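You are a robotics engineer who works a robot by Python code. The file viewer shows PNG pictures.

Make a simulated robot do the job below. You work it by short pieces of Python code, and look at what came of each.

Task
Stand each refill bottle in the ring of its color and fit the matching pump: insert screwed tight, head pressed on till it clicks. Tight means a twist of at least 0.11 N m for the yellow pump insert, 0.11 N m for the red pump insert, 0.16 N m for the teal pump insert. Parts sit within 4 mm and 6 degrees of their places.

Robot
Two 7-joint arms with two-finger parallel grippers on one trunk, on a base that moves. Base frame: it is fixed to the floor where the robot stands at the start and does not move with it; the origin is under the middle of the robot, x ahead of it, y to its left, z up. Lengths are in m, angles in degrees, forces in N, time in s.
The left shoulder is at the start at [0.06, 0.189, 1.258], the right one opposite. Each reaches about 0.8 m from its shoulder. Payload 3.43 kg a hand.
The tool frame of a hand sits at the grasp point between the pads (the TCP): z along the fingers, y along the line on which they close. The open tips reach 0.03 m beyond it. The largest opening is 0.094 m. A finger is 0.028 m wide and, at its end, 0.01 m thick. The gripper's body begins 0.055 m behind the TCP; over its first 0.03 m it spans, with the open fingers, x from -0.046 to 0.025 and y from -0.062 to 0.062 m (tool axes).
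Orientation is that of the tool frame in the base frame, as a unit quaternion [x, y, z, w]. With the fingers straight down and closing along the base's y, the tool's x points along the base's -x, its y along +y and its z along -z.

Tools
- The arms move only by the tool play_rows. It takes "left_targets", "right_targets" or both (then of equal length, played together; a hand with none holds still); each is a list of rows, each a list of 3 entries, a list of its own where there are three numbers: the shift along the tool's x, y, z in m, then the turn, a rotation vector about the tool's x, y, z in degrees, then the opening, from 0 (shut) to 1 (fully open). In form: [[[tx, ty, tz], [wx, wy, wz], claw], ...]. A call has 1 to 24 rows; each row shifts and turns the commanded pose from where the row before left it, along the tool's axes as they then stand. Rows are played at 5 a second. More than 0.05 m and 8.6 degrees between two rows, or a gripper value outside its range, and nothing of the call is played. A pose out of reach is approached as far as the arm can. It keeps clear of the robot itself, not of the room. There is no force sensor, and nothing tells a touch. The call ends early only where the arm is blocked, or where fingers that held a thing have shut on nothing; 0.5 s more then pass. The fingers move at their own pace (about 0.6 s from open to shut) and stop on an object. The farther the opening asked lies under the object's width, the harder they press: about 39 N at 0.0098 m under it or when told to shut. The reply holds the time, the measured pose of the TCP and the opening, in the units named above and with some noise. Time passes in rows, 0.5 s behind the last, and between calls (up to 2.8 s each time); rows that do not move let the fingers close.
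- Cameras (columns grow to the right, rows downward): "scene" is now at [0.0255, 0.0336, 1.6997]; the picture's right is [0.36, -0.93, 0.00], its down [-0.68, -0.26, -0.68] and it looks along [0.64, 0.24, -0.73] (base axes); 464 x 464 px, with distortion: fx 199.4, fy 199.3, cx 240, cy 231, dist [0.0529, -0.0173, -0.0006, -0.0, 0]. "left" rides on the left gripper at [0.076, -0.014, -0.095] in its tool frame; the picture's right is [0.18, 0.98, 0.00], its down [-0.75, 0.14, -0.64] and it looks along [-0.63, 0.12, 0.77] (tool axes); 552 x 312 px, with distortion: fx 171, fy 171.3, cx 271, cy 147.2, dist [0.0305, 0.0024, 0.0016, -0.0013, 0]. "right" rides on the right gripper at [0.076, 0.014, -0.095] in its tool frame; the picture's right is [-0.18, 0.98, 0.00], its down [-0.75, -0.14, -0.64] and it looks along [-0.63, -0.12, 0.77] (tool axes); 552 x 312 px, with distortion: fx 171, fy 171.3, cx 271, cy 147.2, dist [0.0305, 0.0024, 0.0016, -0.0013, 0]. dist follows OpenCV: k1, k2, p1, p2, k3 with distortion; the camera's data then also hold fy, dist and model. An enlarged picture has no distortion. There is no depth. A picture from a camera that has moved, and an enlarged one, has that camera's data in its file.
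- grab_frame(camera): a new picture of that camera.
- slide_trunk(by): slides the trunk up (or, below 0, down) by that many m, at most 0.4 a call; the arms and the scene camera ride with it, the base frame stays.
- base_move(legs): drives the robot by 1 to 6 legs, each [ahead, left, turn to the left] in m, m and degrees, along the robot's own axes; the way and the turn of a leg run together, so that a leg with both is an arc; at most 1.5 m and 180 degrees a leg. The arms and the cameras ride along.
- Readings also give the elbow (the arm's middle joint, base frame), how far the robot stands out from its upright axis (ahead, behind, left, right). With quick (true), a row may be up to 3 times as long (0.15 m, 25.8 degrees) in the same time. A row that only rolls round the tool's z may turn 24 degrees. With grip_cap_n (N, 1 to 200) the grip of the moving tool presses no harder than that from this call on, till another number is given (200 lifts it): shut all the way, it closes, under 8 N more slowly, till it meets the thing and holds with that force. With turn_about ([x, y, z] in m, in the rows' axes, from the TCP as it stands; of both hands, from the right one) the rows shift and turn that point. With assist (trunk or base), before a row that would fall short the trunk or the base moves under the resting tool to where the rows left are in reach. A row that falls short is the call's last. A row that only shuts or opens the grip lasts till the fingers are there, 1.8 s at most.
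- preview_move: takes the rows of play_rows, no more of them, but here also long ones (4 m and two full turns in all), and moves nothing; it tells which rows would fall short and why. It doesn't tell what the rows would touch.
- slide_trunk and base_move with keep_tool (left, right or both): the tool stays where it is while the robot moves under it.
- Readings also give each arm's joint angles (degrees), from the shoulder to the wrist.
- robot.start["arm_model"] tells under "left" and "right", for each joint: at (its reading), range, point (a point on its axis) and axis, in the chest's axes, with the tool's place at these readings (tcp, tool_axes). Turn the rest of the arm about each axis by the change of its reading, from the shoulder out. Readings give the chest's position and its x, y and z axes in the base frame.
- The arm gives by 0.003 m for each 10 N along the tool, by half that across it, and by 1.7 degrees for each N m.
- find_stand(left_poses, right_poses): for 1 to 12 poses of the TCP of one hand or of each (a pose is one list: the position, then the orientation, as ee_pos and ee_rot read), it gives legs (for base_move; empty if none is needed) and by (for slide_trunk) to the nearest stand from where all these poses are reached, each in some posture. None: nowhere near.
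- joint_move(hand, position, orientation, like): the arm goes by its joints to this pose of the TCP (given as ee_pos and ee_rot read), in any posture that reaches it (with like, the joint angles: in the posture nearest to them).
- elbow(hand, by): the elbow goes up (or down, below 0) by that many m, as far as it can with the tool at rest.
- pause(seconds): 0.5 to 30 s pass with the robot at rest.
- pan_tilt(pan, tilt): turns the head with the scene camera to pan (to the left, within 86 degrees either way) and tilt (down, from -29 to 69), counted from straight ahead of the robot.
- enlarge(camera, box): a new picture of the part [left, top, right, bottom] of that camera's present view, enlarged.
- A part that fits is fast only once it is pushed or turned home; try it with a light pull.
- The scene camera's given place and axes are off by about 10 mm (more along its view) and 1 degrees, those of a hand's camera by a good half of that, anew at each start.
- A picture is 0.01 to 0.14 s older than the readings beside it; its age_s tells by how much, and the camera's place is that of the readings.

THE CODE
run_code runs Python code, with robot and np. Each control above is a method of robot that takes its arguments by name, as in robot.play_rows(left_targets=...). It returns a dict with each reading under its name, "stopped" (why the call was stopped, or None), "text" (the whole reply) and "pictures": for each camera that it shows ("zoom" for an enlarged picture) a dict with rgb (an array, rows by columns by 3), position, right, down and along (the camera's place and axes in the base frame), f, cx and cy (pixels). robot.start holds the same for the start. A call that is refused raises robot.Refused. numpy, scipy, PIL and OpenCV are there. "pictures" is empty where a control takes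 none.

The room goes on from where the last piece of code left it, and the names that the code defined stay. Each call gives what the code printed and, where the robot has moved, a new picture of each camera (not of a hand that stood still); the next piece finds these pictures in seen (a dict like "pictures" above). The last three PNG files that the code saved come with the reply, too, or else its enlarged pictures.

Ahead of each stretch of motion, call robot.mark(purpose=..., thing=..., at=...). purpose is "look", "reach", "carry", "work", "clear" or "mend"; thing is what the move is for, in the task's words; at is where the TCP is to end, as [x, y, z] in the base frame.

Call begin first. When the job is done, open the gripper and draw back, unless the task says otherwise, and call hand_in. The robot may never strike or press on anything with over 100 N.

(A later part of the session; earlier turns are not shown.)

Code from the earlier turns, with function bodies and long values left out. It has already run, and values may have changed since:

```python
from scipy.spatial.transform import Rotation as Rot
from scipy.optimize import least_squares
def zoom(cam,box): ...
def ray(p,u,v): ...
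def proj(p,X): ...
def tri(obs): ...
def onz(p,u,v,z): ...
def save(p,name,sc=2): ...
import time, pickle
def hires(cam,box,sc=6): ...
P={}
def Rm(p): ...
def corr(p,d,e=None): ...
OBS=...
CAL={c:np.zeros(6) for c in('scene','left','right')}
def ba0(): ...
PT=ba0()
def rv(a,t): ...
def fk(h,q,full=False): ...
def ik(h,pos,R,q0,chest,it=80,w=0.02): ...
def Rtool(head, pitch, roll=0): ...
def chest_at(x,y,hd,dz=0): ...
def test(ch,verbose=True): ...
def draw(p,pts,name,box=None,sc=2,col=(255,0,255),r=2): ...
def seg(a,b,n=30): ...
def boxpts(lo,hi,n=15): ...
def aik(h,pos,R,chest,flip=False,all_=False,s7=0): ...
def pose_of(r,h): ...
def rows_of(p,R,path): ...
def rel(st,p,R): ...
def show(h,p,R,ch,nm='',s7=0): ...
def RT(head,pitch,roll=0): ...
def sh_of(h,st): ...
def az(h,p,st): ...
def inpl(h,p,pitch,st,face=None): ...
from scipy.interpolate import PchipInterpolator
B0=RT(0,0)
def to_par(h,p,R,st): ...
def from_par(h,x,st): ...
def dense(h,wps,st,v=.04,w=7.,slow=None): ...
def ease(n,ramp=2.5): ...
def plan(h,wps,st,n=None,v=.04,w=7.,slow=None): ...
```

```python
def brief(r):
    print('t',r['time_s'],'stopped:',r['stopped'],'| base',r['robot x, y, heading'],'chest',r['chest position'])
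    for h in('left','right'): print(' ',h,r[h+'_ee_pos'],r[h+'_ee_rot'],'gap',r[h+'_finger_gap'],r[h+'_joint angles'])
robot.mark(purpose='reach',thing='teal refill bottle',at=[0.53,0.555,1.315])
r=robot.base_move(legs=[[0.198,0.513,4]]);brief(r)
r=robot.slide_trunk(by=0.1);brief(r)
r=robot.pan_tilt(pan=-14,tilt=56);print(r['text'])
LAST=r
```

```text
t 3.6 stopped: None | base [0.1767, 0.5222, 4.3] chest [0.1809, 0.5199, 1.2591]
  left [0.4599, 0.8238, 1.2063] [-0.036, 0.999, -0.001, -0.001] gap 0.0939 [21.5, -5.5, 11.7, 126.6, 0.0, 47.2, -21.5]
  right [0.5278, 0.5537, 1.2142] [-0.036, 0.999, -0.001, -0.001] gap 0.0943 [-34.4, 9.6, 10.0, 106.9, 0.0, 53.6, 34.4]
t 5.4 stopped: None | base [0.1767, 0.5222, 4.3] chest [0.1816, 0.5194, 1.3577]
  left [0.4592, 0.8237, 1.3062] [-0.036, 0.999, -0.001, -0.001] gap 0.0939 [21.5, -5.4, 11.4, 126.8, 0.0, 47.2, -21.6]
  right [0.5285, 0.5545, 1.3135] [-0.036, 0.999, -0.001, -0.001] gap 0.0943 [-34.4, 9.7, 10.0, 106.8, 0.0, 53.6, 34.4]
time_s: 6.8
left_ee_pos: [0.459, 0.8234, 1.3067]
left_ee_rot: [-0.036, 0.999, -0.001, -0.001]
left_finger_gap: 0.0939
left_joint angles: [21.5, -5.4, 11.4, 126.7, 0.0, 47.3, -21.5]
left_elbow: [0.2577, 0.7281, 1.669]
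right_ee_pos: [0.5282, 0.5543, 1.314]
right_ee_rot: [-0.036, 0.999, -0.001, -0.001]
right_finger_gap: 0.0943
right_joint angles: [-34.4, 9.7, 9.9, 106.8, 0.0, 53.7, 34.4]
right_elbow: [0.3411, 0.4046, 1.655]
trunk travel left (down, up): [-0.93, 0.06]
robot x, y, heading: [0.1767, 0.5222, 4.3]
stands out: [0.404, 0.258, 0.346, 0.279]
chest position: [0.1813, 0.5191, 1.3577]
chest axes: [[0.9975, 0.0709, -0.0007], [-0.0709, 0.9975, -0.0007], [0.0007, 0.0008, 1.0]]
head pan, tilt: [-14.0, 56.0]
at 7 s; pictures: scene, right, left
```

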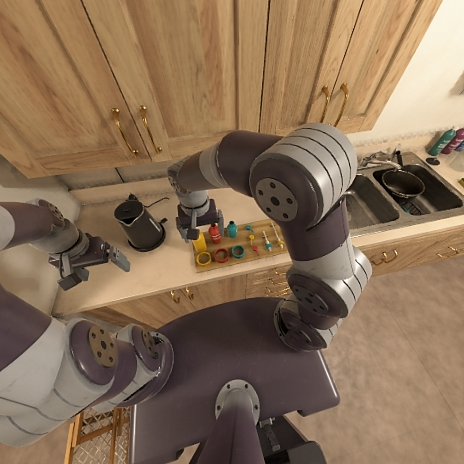

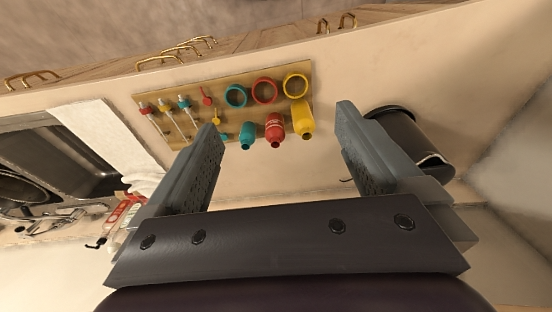

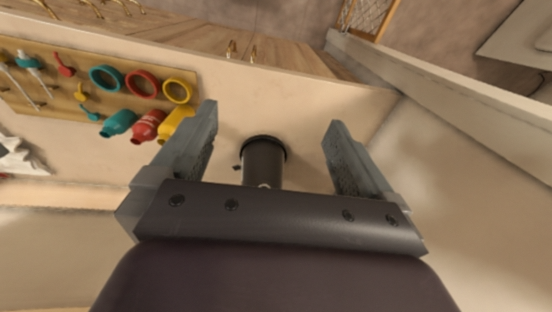

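```python
P['s1']=hires('scene',[172,195,296,285]);P['r1']=hires('right',[122,10,365,160]);P['l1']=hires('left',[0,20,270,155],5)
RD={0:robot.start,1:LAST}
for k in('s1','r1','l1'): save(P[k],k+'.png',2 if k=='s1' else 1);print(k,P[k]['rgb'].shape,P[k]['position'],P[k]['sd'])
for k in seen: print(k,seen[k]['position'],seen[k]['along'])
for h in('left','right'):
    for rd,k in((robot.start,h[0]+'0'),(LAST,h[0]+'1')):
        p,R=pose_of(rd,h);print(h,R.T@(P[k]['position']-p),(R.T@Rm(P[k])).T.ravel())
```

```text
s1 (538, 741, 3) [0.1989 0.5018 1.7859] [0. 0. 0.]
r1 (889, 1437, 3) [0.4508 0.5624 1.4097] [0. 0. 0.]
l1 (666, 1276, 3) [0.3839 0.8039 1.401 ] [0. 0. 0.]
scene [0.1989 0.5018 1.7859] [ 0.55   -0.0969 -0.8295]
right [0.4508 0.5624 1.4097] [ 0.6371 -0.0738 -0.7672]
left [0.3839 0.8039 1.401 ] [ 0.6197  0.1617 -0.768 ]
left [ 0.0755 -0.0137 -0.097 ] [ 0.1863  0.9825  0.001  -0.754   0.1436 -0.641  -0.63    0.1187  0.7675]
left [ 0.0765 -0.0142 -0.0941] [ 0.183   0.9831 -0.0008 -0.7536  0.1397 -0.6423 -0.6313  0.1182  0.7664]
right [ 0.077   0.0138 -0.0953] [-0.1821  0.9833  0.0007 -0.7538 -0.1392 -0.6422 -0.6314 -0.1175  0.7665]
right [ 0.0768  0.0135 -0.0956] [-0.1845  0.9828 -0.0008 -0.7529 -0.1419 -0.6427 -0.6318 -0.118   0.7661]
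at 7 s; pictures: s1.png, r1.png, l1.png
```

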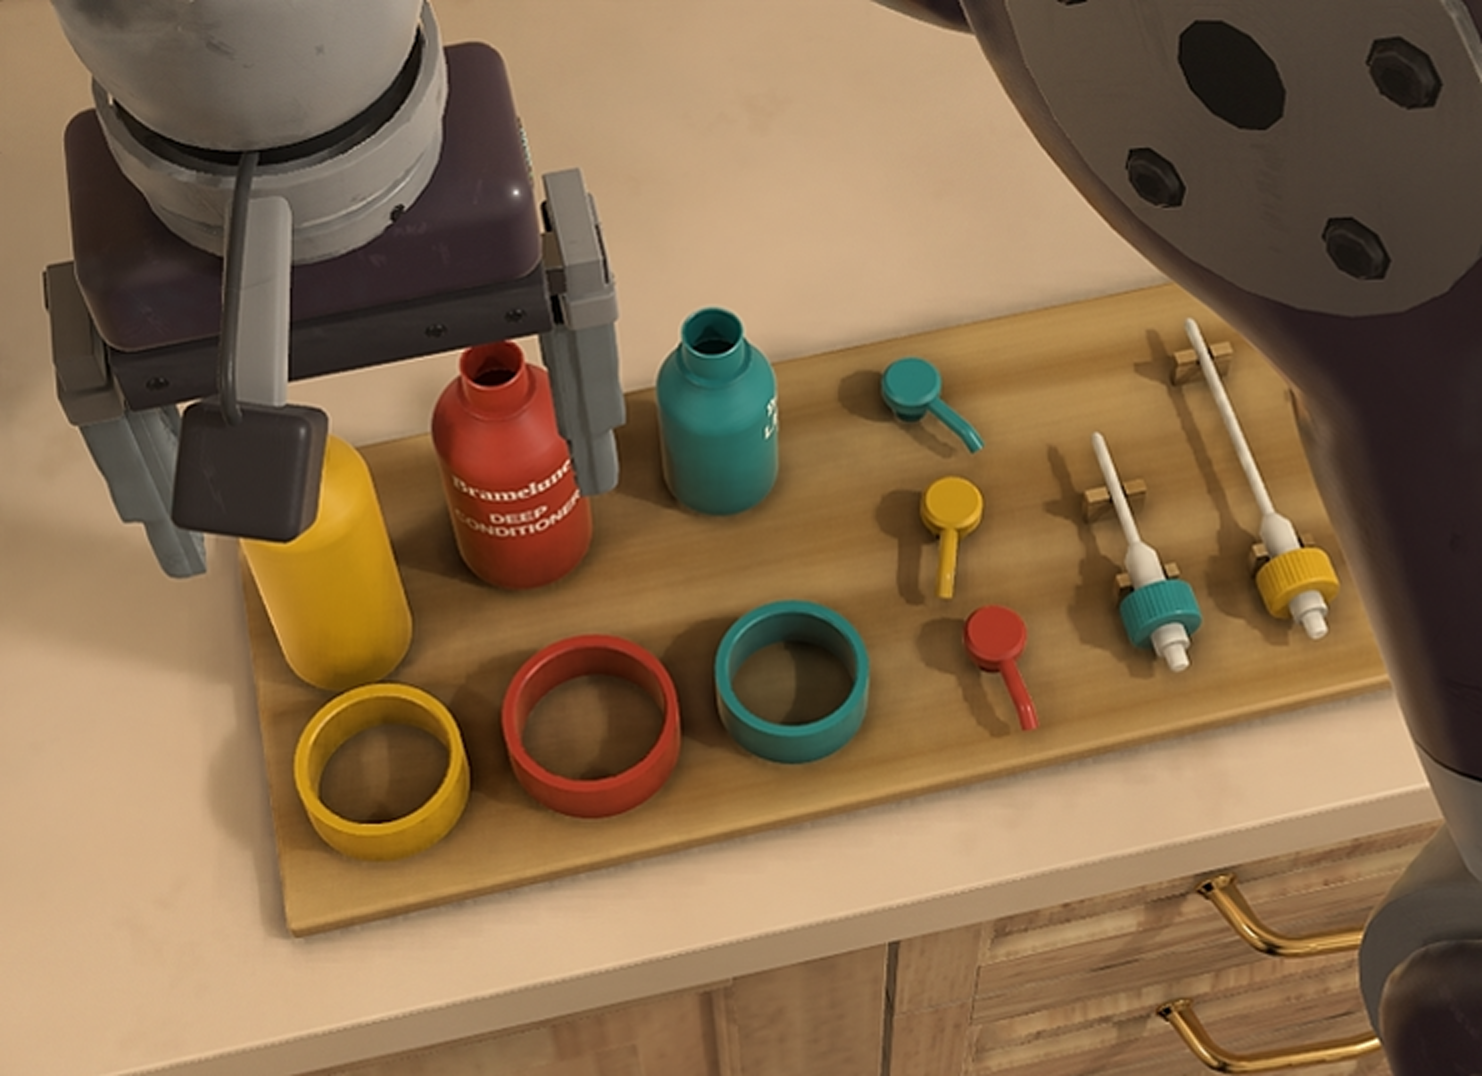

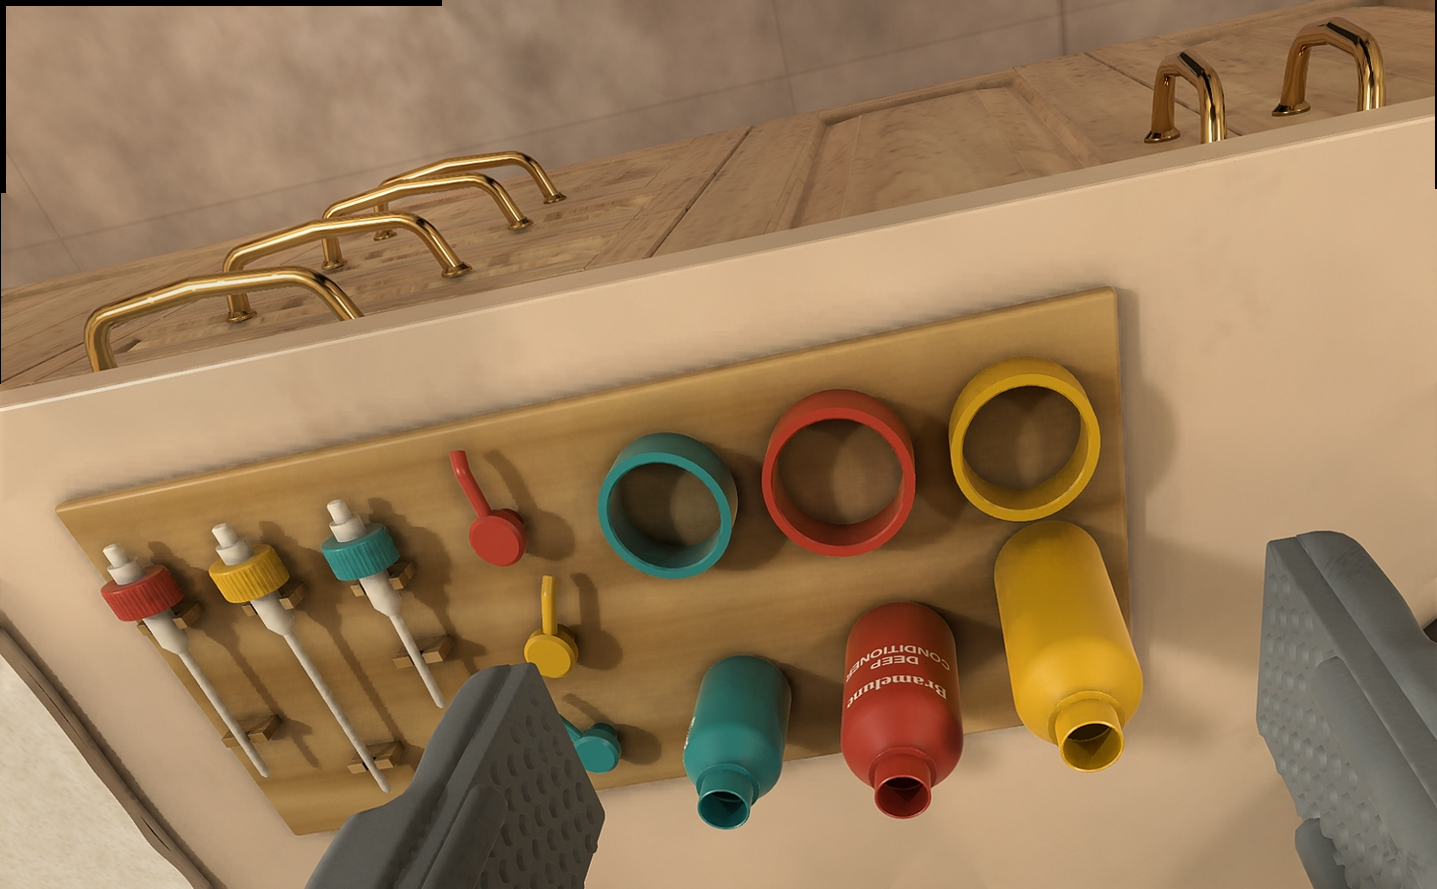

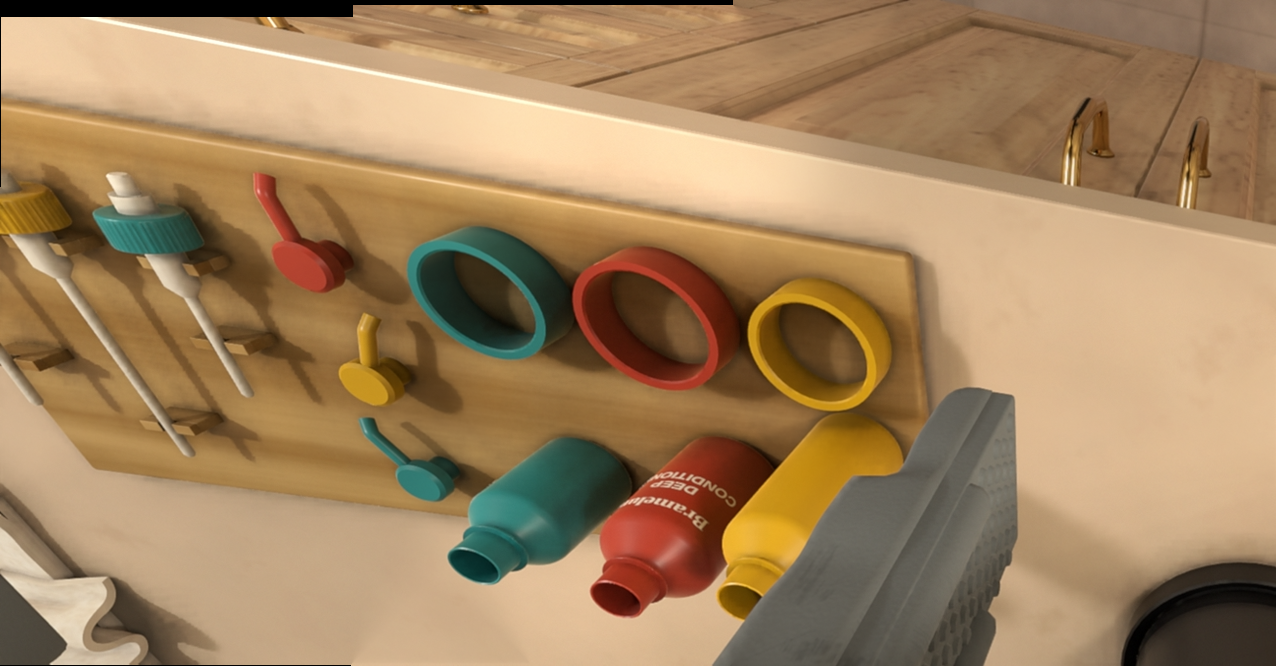

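```python
P['r1g']=hires('right',[100,88,485,290],4);P['l1g']=hires('left',[105,88,440,270],4)
for k in('r1g','l1g'): save(P[k],k+'.png',1);print(k,P[k]['rgb'].shape)
```

```text
r1g (797, 1500, 3)
l1g (722, 1313, 3)
at 7 s; pictures: r1g.png, l1g.png
```

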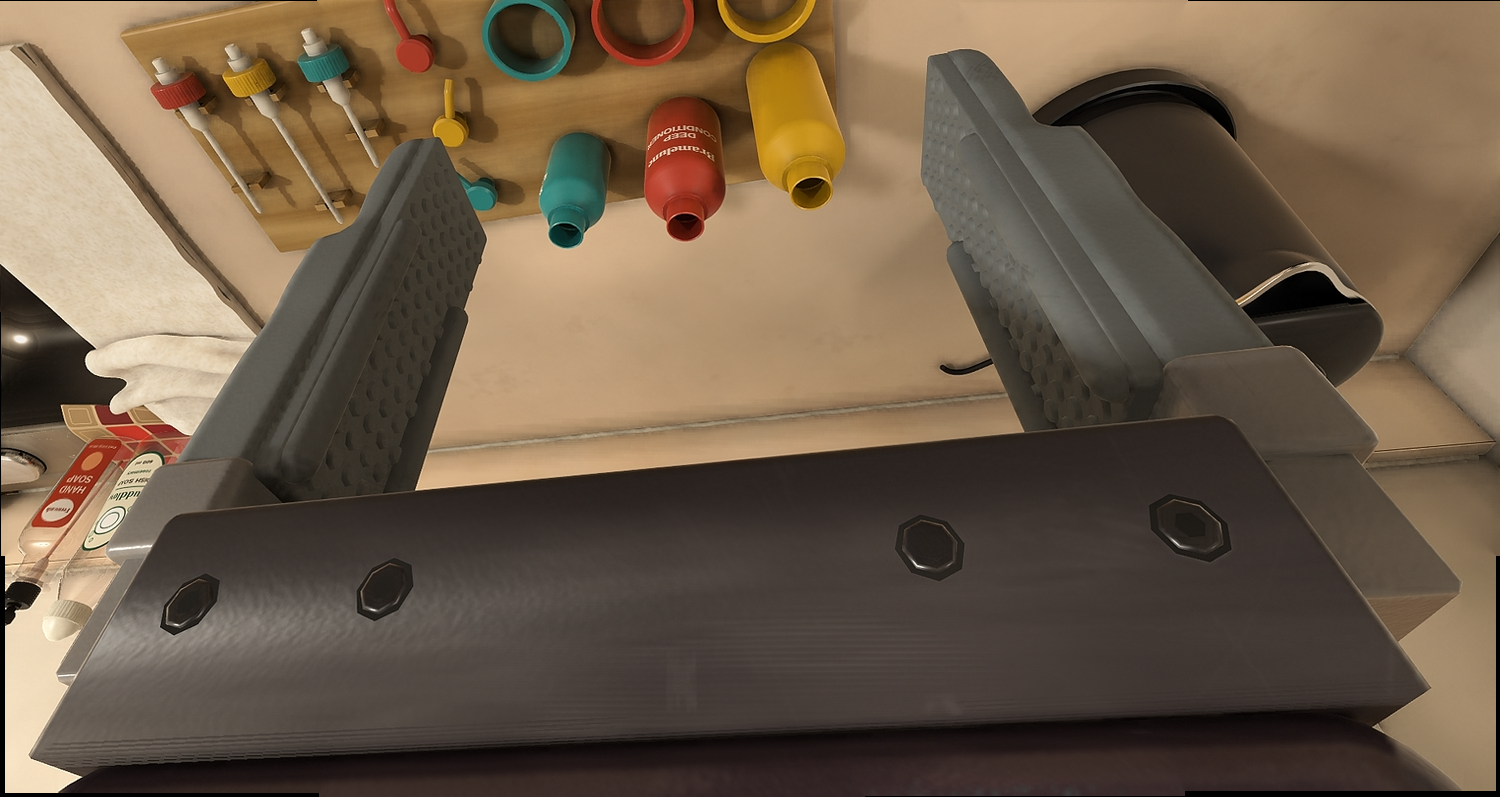

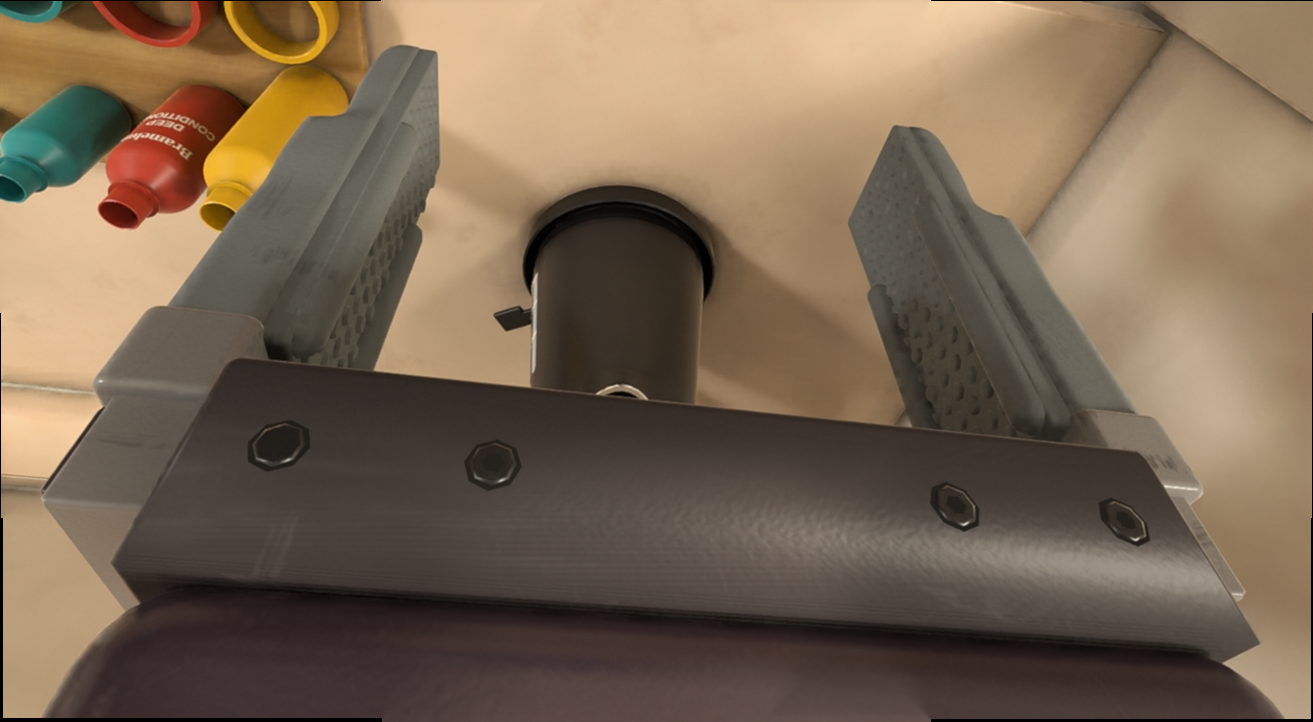

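```python
def addobs(k,d,sc=1,off=(0,0),O=None):
    O=OBS if O is None else O
    for n,(u,v) in d.items(): O.setdefault(n,{})[k]=((u+.5)/sc-.5+off[0],(v+.5)/sc-.5+off[1])
addobs('s1',dict(t_ring=(792,665),r_ring=(592,713),y_ring=(380,758),t_mouth=(713,330),r_mouth=(492,365),t_head=(911,381),y_head=(952,501),r_head=(995,632),t_stem=(1179,663),y_stem=(1317,630),t_tip=(1097,436),y_tip=(1191,322),bFL=(288,926),h1l=(1213,885),h2l=(1172,1010),r_spout=(1030,724),y_spout=(945,594),t_spout=(978,447)),2)
addobs('r1',dict(t_ring=(666,515),r_ring=(838,481),y_ring=(1025,446),t_mouth=(724,809),r_mouth=(902,797),y_mouth=(1091,746),t_head=(597,753),y_head=(548,657),r_head=(495,543),r_stem=(112,549),y_stem=(221,527),t_stem=(337,504),r_tip=(265,775),y_tip=(387,790),t_tip=(442,706),bFL=(1113,289),bFR=(56,508),bBR=(298,835),h2l=(455,270),h2r=(241,316),r_spout=(457,453),y_spout=(547,578)))
addobs('l1',dict(t_ring=(477,303),r_ring=(647,325),y_ring=(814,355),t_mouth=(474,565),r_mouth=(616,597),t_head=(421,483),y_head=(366,383),r_head=(303,270),t_stem=(119,177),t_tip=(248,394),y_tip=(190,454),r_tip=(40,403),bFL=(909,254),bBR=(95,468),r_spout=(264,177),y_spout=(371,317),t_spout=(367,421)))
addobs('s0',dict(t_head=(502,336),y_head=(480,383),t_tip=(559,385),y_tip=(636,364)))
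addobs('r0',dict(r_ring=(997,348)))
MOUNT={}
for h,sg in(('left',-1),('right',1)):
    a=np.array([-.6312,-.1182*sg,.7666]);a/=np.linalg.norm(a);r_=np.cross(a,[0,0,1.]);r_/=np.linalg.norm(r_);r_*=np.sign(r_[1])
    MOUNT[h]=(np.array([.0763,.0141*sg,-.0952]),np.stack([r_,np.cross(a,r_),a],1))
def tool_of(p,h=None):
    h=h or p['cam'];t,M=MOUNT[h];R=Rm(p)@M.T;return p['position']-R@t,R
TOB={}  # (feature, sign, hand) -> picture -> px
addobs('r1g',{('so',-1,'right'):(190,604),('si',-1,'right'):(385,589),('si',1,'right'):(930,547.5),('so',1,'right'):(1190,528),('bc',-1,'right'):(30,756),('bc',1,'right'):(1430,687),('tp',-1,'right'):(438,138),('tp',1,'right'):(928,56),('tm',-1,'right'):(487,237),('tm',1,'right'):(921,176)},O=TOB)
addobs('l1g',{('so',-1,'left'):(279,445.5),('si',-1,'left'):(493,465),('si',1,'left'):(955,507),('so',1,'left'):(1125,522),('bc',-1,'left'):(112,565),('bc',1,'left'):(1260,643),('tp',-1,'left'):(437,52),('tp',1,'left'):(893,125),('tm',-1,'left'):(440,165),('tm',1,'left'):(849,222)},O=TOB)
addobs('s1',{('so',1,'right'):(156,383),('si',-1,'right'):(436,330),('so',-1,'right'):(515,315)},2,O=TOB)
addobs('s0',{('si',-1,'left'):(521,594),('so',-1,'left'):(622,629)},3,(90,350),O=TOB)
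addobs('s0',{('so',1,'right'):(216,499),('si',1,'right'):(334,538),('si',-1,'right'):(633,630),('so',-1,'right'):(760,669)},3,(670,430),O=TOB)
TOOLP={('r1g','right'):'r1',('l1g','left'):'l1',('s1','right'):'r1',('s0','right'):'r0',('s0','left'):'l0'}
EDG={}  # (point name, radius name, dz name or None) -> picture -> Nx2
SC={}   # scalar unknowns
TF={'so':np.array([.025,.038,-.062]),'si':np.array([.025,.02,-.062]),'bc':np.array([.025,.046,-.075]),'tip':np.array([.01,.047,.03])}
def pj(q,X):
    X=np.atleast_2d(X)-q['position'];z=X@q['along'];return np.stack([q['f']*(X@q['right'])/z+q['cx'],q['f']*(X@q['down'])/z+q['cy']],1)
def rays(q,uv):
    uv=np.atleast_2d(uv);return ((uv[:,0]-q['cx'])/q['f'])[:,None]*q['right']+((uv[:,1]-q['cy'])/q['f'])[:,None]*q['down']+q['along']
PE={}
def ba(sp=.0003,sr=.0005,verbose=True):
    for n in OBS:
        if n not in PT and len(OBS[n])>1: PT[n]=tri([(corr(P[k],CAL[P[k]['cam']]),*uv) for k,uv in OBS[n].items()])[0]
    pics=sorted({k for O in(OBS,TOB,EDG) for n in O for k in O[n]})
    blocks=[(CAL,c) for c in CAL]+[(PT,n) for n in PT if n in OBS]+[(TF,n) for n in TF]+[(SC,n) for n in SC]
    for k in pics: PE.setdefault(k.rstrip('g'),np.zeros(6))
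    blocks+=[(PE,k) for k in PE]
    x0=np.concatenate([np.atleast_1d(D[n]) for D,n in blocks]);sz=np.cumsum([0]+[np.size(D[n]) for D,n in blocks])
    def f(x,lab=False):
        for i,(D,n) in enumerate(blocks): D[n]=x[sz[i]:sz[i+1]].copy() if D is not SC else x[sz[i]]
        Q={k:corr(P[k],CAL[P[k]['cam']],PE[k.rstrip('g')]) for k in pics};r=[];L=[]
        ed={e[0] for e in EDG}
        for n in OBS:
            if n not in PT: continue
            for k,uv in OBS[n].items(): r.append((pj(Q[k],PT[n])[0]-uv)/(20 if n in ed else 2.5 if('spout' in n or 'stem' in n or n[0]=='h') else 1.5));L.append((n,k))
        for (n,sg,h),o in TOB.items():
            X=(TF['tip']*[1 if n=='tp' else -1,sg,1]) if n[0]=='t' else TF[n]*[1,sg,1]
            for k,uv in o.items():
                tp,tR=tool_of(P[TOOLP[k,h]]);q=Q[k] if k[0]=='s' else corr(P[k],CAL[h])
                r.append((pj(q,tp+tR@X)[0]-uv)/(2 if n[0]=='t' else 1.));L.append((n,sg,h,k))
        for (n,rn),o in EDG.items():
            for k,uv in o.items():
                q=Q[k];d=rays(q,uv);X=q['position']+d*((PT[n][2]-q['position'][2])/d[:,2])[:,None];v=X-PT[n];ln=np.linalg.norm(v,axis=1);v/=ln[:,None]
                C=PT[n]+v*SC[rn];a=pj(q,C);t=pj(q,C+1e-4*np.c_[-v[:,1],v[:,0],0*ln])-a;t/=np.linalg.norm(t,axis=1)[:,None]
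                r.append(((uv-a)[:,0]*t[:,1]-(uv-a)[:,1]*t[:,0])/1.5);L.append((n,rn,k))
        for c in CAL: r.append(CAL[c]/((1 if c=='scene' else .55)*np.array([.007,.007,.012,.012,.012,.012])));L.append(c)
        for k in PE: r.append(PE[k]/np.array([sp]*3+[sr]*3));L.append(k)
        r.append((TF['tip'][1:]-[.047,.03])/[.001,.003]);L.append('tip')
        return list(zip(L,r)) if lab else np.concatenate(r)
    sol=least_squares(f,x0,x_scale=.003,loss='soft_l1',f_scale=1.5,max_nfev=15)
    out=f(sol.x,True);cov=np.linalg.pinv(sol.jac.T@sol.jac);sd=np.sqrt(np.diag(cov))
    if verbose:
        print('cost',sol.cost,len(sol.fun),len(x0))
        for i,(D,n) in enumerate(blocks):
            if D is CAL: print(n,D[n][:3]*1000,np.degrees(D[n][3:]),'sd',np.round(sd[sz[i]:sz[i+1]]*1000,1))
            elif D is not PE: print(n,np.round(D[n],4),np.round(sd[sz[i]:sz[i+1]]*1000,1))
        print([(l,round(float(np.sqrt(np.mean(r**2))),1)) for l,r in out if np.sqrt(np.mean(r**2))>1.3])
t=time.time();ba();print(time.time()-t)
```

```text
cost 732.8950325431382 306 138
scene [-0.143   1.3753 -7.6039] [-0.1323 -0.2197 -0.3862] sd [2.1 2.3 3.6 3.3 2.8 2.6]
left [-2.8976 -0.782  -3.5966] [-0.2617 -0.1097  0.3845] sd [0.3 1.5 2.2 3.4 2.  1.4]
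right [-2.6296 -3.3801  5.1337] [ 0.1449 -0.0986 -0.2948] sd [0.2 1.5 2.2 3.4 1.5 1.2]
h1l [0.5718 0.2535 0.8143] [4.  2.1 6.6]
h2l [0.5703 0.2515 0.6658] [4.  2.3 8.2]
h2r [0.5873 0.0982 0.6538] [3.2 2.3 6.5]
bFR [0.629  0.137  0.8984] [10.4  3.4 13.3]
bBR [0.8203 0.1491 0.9284] [2.7 2.  3.6]
r_tip [0.7564 0.1724 0.9534] [4.6 2.1 5. ]
r_head [0.64   0.3501 0.9497] [1.8 1.2 3.1]
r_spout [0.5988 0.3423 0.9452] [2.  1.7 3.7]
t_ring [0.6308 0.4312 0.959 ] [2.5 2.4 3.8]
t_mouth [0.7416 0.444  1.0357] [3.4 3.  3.9]
r_mouth [0.7206 0.5266 1.0623] [3.5 3.9 3.8]
cable [1.0309 0.7572 0.9411] [8.1 7.7 5.7]
r_stem [0.6177 0.1613 0.9543] [5.6 2.  6.8]
y_stem [0.6151 0.2199 0.9529] [4.3 1.9 6.3]
t_stem [0.6115 0.2783 0.9509] [3.4 2.  5.7]
r_ring [0.6295 0.5191 0.9539] [1.7 1.2 3.1]
y_ring [0.6237 0.603  0.956 ] [2.4 1.3 4.3]
t_head [0.7722 0.3631 0.9453] [3.1 1.8 5. ]
y_head [0.7078 0.3569 0.9462] [2.5 1.6 4.6]
t_tip [0.731  0.2902 0.9462] [2.5 1.9 4.4]
y_tip [0.785  0.2352 0.9438] [2.7 2.1 4.3]
bFL [0.5704 0.6446 0.929 ] [2.8 1.5 5.1]
y_spout [0.6662 0.3717 0.9462] [3.6 4.2 6.4]
t_spout [0.7363 0.3428 0.9452] [4.6 4.9 6.4]
so [ 0.0244  0.0386 -0.0653] [0.8 0.4 2.4]
si [ 0.0245  0.0212 -0.0653] [0.9 0.2 2.4]
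bc [ 0.0237  0.0463 -0.0752] [0.8 0.5 2.4]
tip [0.0134 0.0476 0.0288] [0.3 0.6 2.4]
[(('h1l', 's1'), 2.4), (('h2l', 's1'), 2.5), (('h2l', 'r1'), 5.7), (('h2r', 'r1'), 1.8), (('bFR', 's0'), 1.8), (('bFR', 'r1'), 29.0), (('bBR', 's0'), 1.7), (('bBR', 'r0'), 1.4), (('bBR', 'r1'), 5.2), (('bBR', 'l1'), 2.7), (('r_tip', 's0'), 1.7), (('r_tip', 'r0'), 1.7), (('r_tip', 'r1'), 6.2), (('r_tip', 'l1'), 8.0), (('r_head', 's0'), 1.6), (('r_head', 'l0'), 2.2), (('r_head', 's1'), 1.6), (('r_head', 'r1'), 2.9), (('r_head', 'l1'), 3.0), (('r_spout', 's1'), 1.7), (('r_spout', 'r1'), 3.7), (('r_spout', 'l1'), 4.5), (('t_ring', 's0'), 1.7), (('t_ring', 'l0'), 2.4), (('t_ring', 's1'), 3.7), (('t_ring', 'r1'), 8.3), (('t_ring', 'l1'), 10.1), (('t_mouth', 's0'), 1.7), (('t_mouth', 's1'), 3.5), (('t_mouth', 'r1'), 8.5), (('t_mouth', 'l1'), 10.6), (('r_mouth', 's0'), 1.7), (('r_mouth', 's1'), 5.1), (('r_mouth', 'r1'), 11.8), (('r_mouth', 'l1'), 15.8), (('r_stem', 's0'), 1.4), (('r_stem', 'r1'), 8.8), (('y_stem', 's1'), 2.7), (('y_stem', 'r1'), 6.6), (('t_stem', 's0'), 1.3), (('t_stem', 's1'), 2.2), (('t_stem', 'r1'), 6.0), (('t_stem', 'l1'), 7.4), (('r_ring', 's1'), 2.2), (('r_ring', 'r1'), 2.0), (('r_ring', 'l1'), 2.3), (('y_ring', 's1'), 3.0), (('y_ring', 'r1'), 3.7), (('t_head', 'r1'), 1.3), (('t_head', 'l1'), 4.9), (('t_head', 's0'), 2.2), (('y_head', 'l1'), 4.7), (('y_head', 's0'), 2.3), (('t_tip', 'l1'), 5.2), (('t_tip', 's0'), 2.2), (('y_tip', 'l1'), 5.2), (('y_tip', 's0'), 2.3), (('bFL', 's1'), 2.9), (('bFL', 'r1'), 3.5), (('bFL', 'l1'), 3.8), (('y_spout', 's1'), 1.5), (('y_spout', 'r1'), 2.1), (('y_spout', 'l1'), 1.7), (('t_spout', 's1'), 1.4), (('t_spout', 'l1'), 1.3), (('so', -1, 'right', 's1'), 1.7), (('so', -1, 'right', 's0'), 14.4), (('si', -1, 'right', 's0'), 13.9), (('si', 1, 'right',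 'r1g'), 1.3), (('si', 1, 'right', 's0'), 12.8), (('so', 1, 'right', 'r1g'), 1.5), (('so', 1, 'right', 's0'), 12.1), (('bc', -1, 'right', 'r1g'), 1.6), (('so', 1, 'left', 'l1g'), 1.4), (('bc', -1, 'left', 'l1g'), 2.5), (('bc', 1, 'left', 'l1g'), 1.6), ('r0', 1.6), ('r1', 1.6), ('s0', 1.8)]
3.0535123348236084
at 7 s; pictures: none, as the robot has not moved
```

```python
class Sol: pass
def least_squares_irls(f,x0,f_scale=1.5,max_nfev=10,**kw):
    x=np.array(x0,float)
    for it in range(max_nfev):
        r=f(x);J=np.stack([(f(x+1e-6*e)-r)/1e-6 for e in np.eye(len(x))],1)
        w=(1+(r/f_scale)**2)**-.25 if it>0 else np.ones(len(r))
        J=J*w[:,None];dx=-np.linalg.solve(J.T@J+np.eye(len(x)),J.T@(r*w));x+=dx
        if it>2 and np.abs(dx).max()<3e-5:break
    s=Sol();s.x=x;s.fun=f(x);s.jac=J;s.cost=.5*np.sum((s.fun*w)**2);return s
import scipy.optimize as so
least_squares=least_squares_irls
ba(sp=.0003,sr=.0005)
print({k:np.round(v*1000,1) for k,v in PE.items()})
```

```text
cost 33.340509739250024 306 138
scene [  6.6083   2.952  -22.9997] [ 0.0181 -0.4872 -0.2771] sd [0.8 1.8 1.8 2.3 1.3 1.2]
left [-3.1534 -1.6508 -3.6667] [-0.492  -0.0038  0.5227] sd [0.2 1.4 1.8 2.4 1.1 0.8]
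right [-1.9891 -4.2129  5.1853] [-0.0732 -0.4574 -0.2066] sd [0.2 1.4 1.8 2.4 1.  0.8]
h1l [0.58   0.2533 0.7994] [2.6 1.3 4.5]
h2l [0.5801 0.2519 0.6429] [2.1 1.3 3.9]
h2r [0.5913 0.0923 0.642 ] [2.2 1.7 4. ]
bFR [0.6129 0.1265 0.9199] [1.3 0.9 2.5]
bBR [0.8302 0.1437 0.9218] [1.5 1.1 2.7]
r_tip [0.7677 0.1682 0.9439] [1.3 1.  2.6]
r_head [0.6452 0.3487 0.9438] [1.1 0.7 2.5]
r_spout [0.6045 0.3426 0.9363] [1.2 0.9 2.6]
t_ring [0.6392 0.4344 0.9495] [1.1 0.7 2.5]
t_mouth [0.7532 0.4475 1.0276] [1.1 0.7 2.6]
r_mouth [0.734  0.5349 1.0528] [1.  0.7 2.5]
cable [1.0675 0.7821 0.9224] [6.3 5.6 4.4]
r_stem [0.6299 0.1571 0.939 ] [1.7 1.5 3. ]
y_stem [0.6247 0.2175 0.9403] [1.6 1.3 3.1]
t_stem [0.6203 0.2773 0.9389] [1.4 1.2 2.7]
r_ring [0.6316 0.5167 0.9489] [1.1 0.7 2.5]
y_ring [0.6259 0.6016 0.9485] [1.4 0.7 3. ]
t_head [0.7733 0.3598 0.9443] [1.5 1.  2.8]
y_head [0.709  0.3536 0.9441] [1.3 1.  2.7]
t_tip [0.7328 0.2859 0.9436] [1.3 1.1 2.7]
y_tip [0.7876 0.2298 0.9409] [1.4 1.2 2.8]
bFL [0.5723 0.6436 0.9194] [1.3 0.6 3. ]
y_spout [0.6704 0.3638 0.935 ] [2.  2.  3.8]
t_spout [0.7412 0.336  0.9352] [2.8 2.8 4.2]
so [ 0.0241  0.0393 -0.0646] [0.6 0.2 2.2]
si [ 0.0241  0.0215 -0.0645] [0.6 0.1 2.2]
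bc [ 0.0236  0.0469 -0.0746] [0.6 0.3 2.2]
tip [0.0135 0.0476 0.029 ] [0.2 0.4 2.2]
[(('bFR', 'r0'), 1.9), (('bFL', 's1'), 1.4)]
{'l0': array([-0. ,  0.1, -0. ,  0.1,  0.1,  0.1]), 'l1': array([ 0. , -0.1,  0.1, -0.2, -0.1, -0. ]), 'r0': array([ 0. , -0. , -0.1, -0.2,  0.1,  0. ]), 'r1': array([ 0.1, -0. , -0. ,  0. , -0.1, -0.1]), 's0': array([ 0.1, -0.1,  0. ,  0. , -0.1, -0.2]), 's1': array([-0. ,  0.1, -0. ,  0.1,  0.1,  0.2])}
at 7 s; pictures: none, as the robot has not moved
```

```python
from scipy.ndimage import map_coordinates,gaussian_filter1d
def circ(c,r,n=48,ax=None):
    t=np.linspace(0,2*np.pi,n,endpoint=False)
    if ax is None: u,v=np.eye(3)[:2]
    else:
        ax=np.array(ax)/np.linalg.norm(ax);u=np.cross(ax,[0,1,.01]);u/=np.linalg.norm(u);v=np.cross(ax,u)
    return np.array(c)+r*(np.cos(t)[:,None]*u+np.sin(t)[:,None]*v)
def grad_along(p,uv,nr,w):
    s=np.arange(-w-3,w+3.01,.25);tg=np.c_[-nr[:,1],nr[:,0]];im=p['rgb'];prof=0
    for o in(-1.5,0,1.5):
        xy=(uv+o*tg)[:,None]+s[None,:,None]*nr[:,None]
        prof=prof+np.stack([map_coordinates(im[...,c],[xy[...,1],xy[...,0]],order=1,output=float,mode='nearest') for c in range(3)],-1)/3
    g=np.linalg.norm(gaussian_filter1d(prof,3,axis=1,order=1),axis=2)*4
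    return s[12:-12],g[:,12:-12]
def snap(p,uv,nr,w=2.5,th=5):
    s,g=grad_along(p,uv,nr,w);i=g.argmax(1);H,W=p['rgb'].shape[:2]
    ok=(i>0)&(i<len(s)-1)&(g.max(1)>th)&(uv[:,0]>3)&(uv[:,1]>3)&(uv[:,0]<W-4)&(uv[:,1]<H-4)
    return (uv+s[i][:,None]*nr),ok
def normals(uv):
    t=np.roll(uv,-1,0)-np.roll(uv,1,0);t/=np.linalg.norm(t,axis=1)[:,None];return np.c_[t[:,1],-t[:,0]]
def C(k): return corr(P[k],CAL[P[k]['cam']],PE.get(k.rstrip('g')))
for n in('t_ring','r_ring','y_ring','t_mouth','r_mouth','t_head','r_head','y_head'):
    rs=np.arange(.008,.04,.0002) if 'ring' in n else np.arange(.008,.017,.0002);sc_=np.zeros(len(rs))
    for k in('r1','s1','l1'):
        q=C(k)
        for i,r_ in enumerate(rs):
            uv=pj(q,circ(PT[n],r_));sc_[i]+=np.median(grad_along(q,uv,normals(uv),.25)[1][:,1])
    pk=[(round(rs[i],4),round(sc_[i])) for i in range(1,len(rs)-1) if sc_[i]>sc_[i-1] and sc_[i]>sc_[i+1] and sc_[i]>.35*sc_.max()];print(n,pk)
print('y mouth',tri([(C('r1'),1091,746),(C('l1'),743,600)]))
```

```text
t_ring [(np.float64(0.0258), 89), (np.float64(0.0312), 87)]
r_ring [(np.float64(0.0298), 48), (np.float64(0.0304), 48), (np.float64(0.036), 38)]
y_ring [(np.float64(0.028), 110), (np.float64(0.0336), 98)]
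t_mouth [(np.float64(0.0114), 165), (np.float64(0.0124), 170)]
r_mouth [(np.float64(0.0112), 141), (np.float64(0.0122), 102)]
t_head [(np.float64(0.0126), 82)]
r_head [(np.float64(0.0114), 25), (np.float64(0.0126), 37), (np.float64(0.0132), 38)]
y_head [(np.float64(0.0128), 84)]
y mouth (array([0.6966, 0.6126, 1.0769]), array([0.0007, 0.0007]))
at 7 s; pictures: none, as the robot has not moved
```

```python
addobs('l1',dict(y_mouth=(743,600)));PT['y_mouth']=np.array([.6966,.6126,1.0769])
SC.update(t_ri=.0258,t_ro=.0312,r_ri=.0303,r_ro=.0358,y_ri=.028,y_ro=.0336,m_o=.0124,h_r=.0127)
CIR=[(c+'_ring',c+s) for c in'try' for s in('_ri','_ro')]+[(c+'_mouth','m_o') for c in'try']+[(c+'_head','h_r') for c in'try']
def edges(pics,w=2.,only=None):
    for n,rn in CIR:
        if only and n not in only: continue
        for k in pics:
            if k not in OBS[n] and not only: continue
            q=C(k);uv=pj(q,circ(PT[n],SC[rn],32 if 'ring' in n else 16));e,ok=snap(q,uv,normals(uv),w,3)
            if ok.sum()>3: EDG.setdefault((n,rn),{})[k]=e[ok]
for it in range(2):
    edges(['s0','r0','l0','s1','r1','l1']);ba(verbose=it==1)
def profile(q,c,uvs):
    # silhouette pixel of an upright round thing -> (radius, height)
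    o=q['position'];out=[]
    for d in rays(q,np.array(uvs,float)):
        t=((c-o)[:2]@d[:2])/(d[:2]@d[:2]);X=o+t*d;out.append((np.linalg.norm((X-c)[:2]),X[2]))
    return np.array(out)
print('teal',profile(C('r1'),PT['t_mouth'],[(693,720),(788,725)]),profile(C('s0'),PT['t_mouth'],[(382,310),(436,310)]))
print('red',profile(C('r1'),PT['r_mouth'],[(845,690),(960,690)]))
print('yel',profile(C('r1'),PT['y_mouth'],[(1003,630),(1123,610)]))
for k,uvs in(('r1',[(3,410),(700,268),(1430,116)]),('l1',[(100,18),(640,120),(1270,239)]),('s1',[(30,537.5),(350,463),(712,390)])):
    for z_ in(.905,.91): print(k,z_,[onz(C(k),*uv,z_) for uv in uvs])
```

```text
cost 90.11017352871224 1443 149
scene [  6.7573   3.5892 -23.2301] [ 0.1128 -0.5041 -0.3083] sd [0.6 1.6 1.8 1.6 1.  0.8]
left [-3.1866 -1.4251 -4.0925] [-0.5144  0.0139  0.4911] sd [0.2 1.4 1.8 1.7 0.9 0.7]
right [-2.0532 -4.0134  4.766 ] [-0.1174 -0.4285 -0.2404] sd [0.1 1.4 1.8 1.7 0.8 0.6]
h1l [0.5806 0.2535 0.7998] [2.5 1.3 4.4]
h2l [0.5808 0.2521 0.6437] [1.8 1.2 3.8]
h2r [0.5921 0.0925 0.6429] [1.9 1.6 3.9]
bFR [0.6136 0.1267 0.9207] [1.1 0.8 2.5]
bBR [0.8307 0.1441 0.9229] [1.3 0.9 2.6]
r_tip [0.7682 0.1685 0.9449] [1.2 0.9 2.5]
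r_head [0.6447 0.3493 0.9451] [0.9 0.4 2.3]
r_spout [0.6049 0.3427 0.9371] [1.1 0.8 2.5]
t_ring [0.6399 0.4341 0.9499] [0.8 0.4 2.3]
t_mouth [0.754  0.4477 1.0289] [0.8 0.5 2.3]
r_mouth [0.7349 0.5352 1.054 ] [0.8 0.4 2.3]
cable [1.0692 0.7842 0.9225] [5.7 5.2 4.1]
r_stem [0.6304 0.1573 0.9397] [1.6 1.4 2.9]
y_stem [0.6253 0.2177 0.941 ] [1.5 1.2 3. ]
t_stem [0.6207 0.2775 0.9398] [1.2 1.1 2.6]
r_ring [0.6329 0.5166 0.9502] [0.9 0.4 2.3]
y_ring [0.6265 0.6014 0.9503] [0.9 0.4 2.3]
t_head [0.7739 0.3596 0.9456] [1.  0.6 2.4]
y_head [0.7092 0.3545 0.9455] [0.9 0.5 2.4]
t_tip [0.7332 0.2862 0.9448] [1.2 1.  2.6]
y_tip [0.788  0.2302 0.9421] [1.3 1.1 2.6]
bFL [0.5724 0.6436 0.9204] [1.1 0.6 3. ]
y_spout [0.6708 0.3639 0.9361] [1.9 1.9 3.7]
t_spout [0.7417 0.3361 0.9362] [2.7 2.8 4.1]
y_mouth [0.6971 0.6129 1.0777] [1.  0.5 2.4]
so [ 0.0242  0.0393 -0.065 ] [0.6 0.2 2.2]
si [ 0.0241  0.0216 -0.065 ] [0.6 0.1 2.2]
bc [ 0.0237  0.0469 -0.0751] [0.6 0.2 2.2]
tip [0.0135 0.0476 0.0286] [0.2 0.4 2.1]
t_ri 0.0259 [0.1]
t_ro 0.031 [0.1]
r_ri 0.0301 [0.1]
r_ro 0.0353 [0.1]
y_ri 0.0279 [0.1]
y_ro 0.0331 [0.1]
m_o 0.0118 [0.1]
h_r 0.0129 [0.1]
[(('bFR', 'r0'), 2.3), (('bFL', 's1'), 1.5)]
teal [[0.0243 0.9651]
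 [0.025  0.9526]] [[0.023  0.9698]
 [0.0273 0.9635]]
red [[0.0282 0.9719]
 [0.0294 0.974 ]]
yel [[0.0263 0.9789]
 [0.0283 0.9915]]
r1 0.905 [array([0.5702, 0.1177, 0.905 ]), array([0.5475, 0.4657, 0.905 ]), array([0.5264, 0.7705, 0.905 ])]
r1 0.91 [array([0.569 , 0.1221, 0.91  ]), array([0.5465, 0.4666, 0.91  ]), array([0.5256, 0.7684, 0.91  ])]
l1 0.905 [array([0.5601, 0.2703, 0.905 ]), array([0.5432, 0.5084, 0.905 ]), array([0.5202, 0.8319, 0.905 ])]
l1 0.91 [array([0.5583, 0.2756, 0.91  ]), array([0.5416, 0.5113, 0.91  ]), array([0.5188, 0.8316, 0.91  ])]
s1 0.905 [array([0.5351, 0.7357, 0.905 ]), array([0.5548, 0.485 , 0.905 ]), array([0.5689, 0.182 , 0.905 ])]
s1 0.91 [array([0.5331, 0.7343, 0.91  ]), array([0.5527, 0.4851, 0.91  ]), array([0.5668, 0.1838, 0.91  ])]
at 7 s; pictures: none, as the robot has not moved
```

```python
draw(C('r1'),None,'a.png',[80,480,480,810],3);draw(C('r0'),None,'b.png',[640,320,940,610],4);draw(C('l1'),None,'c.png',[0,160,480,510],3);
```

```text
at 7 s; pictures: a.png, b.png, c.png
```

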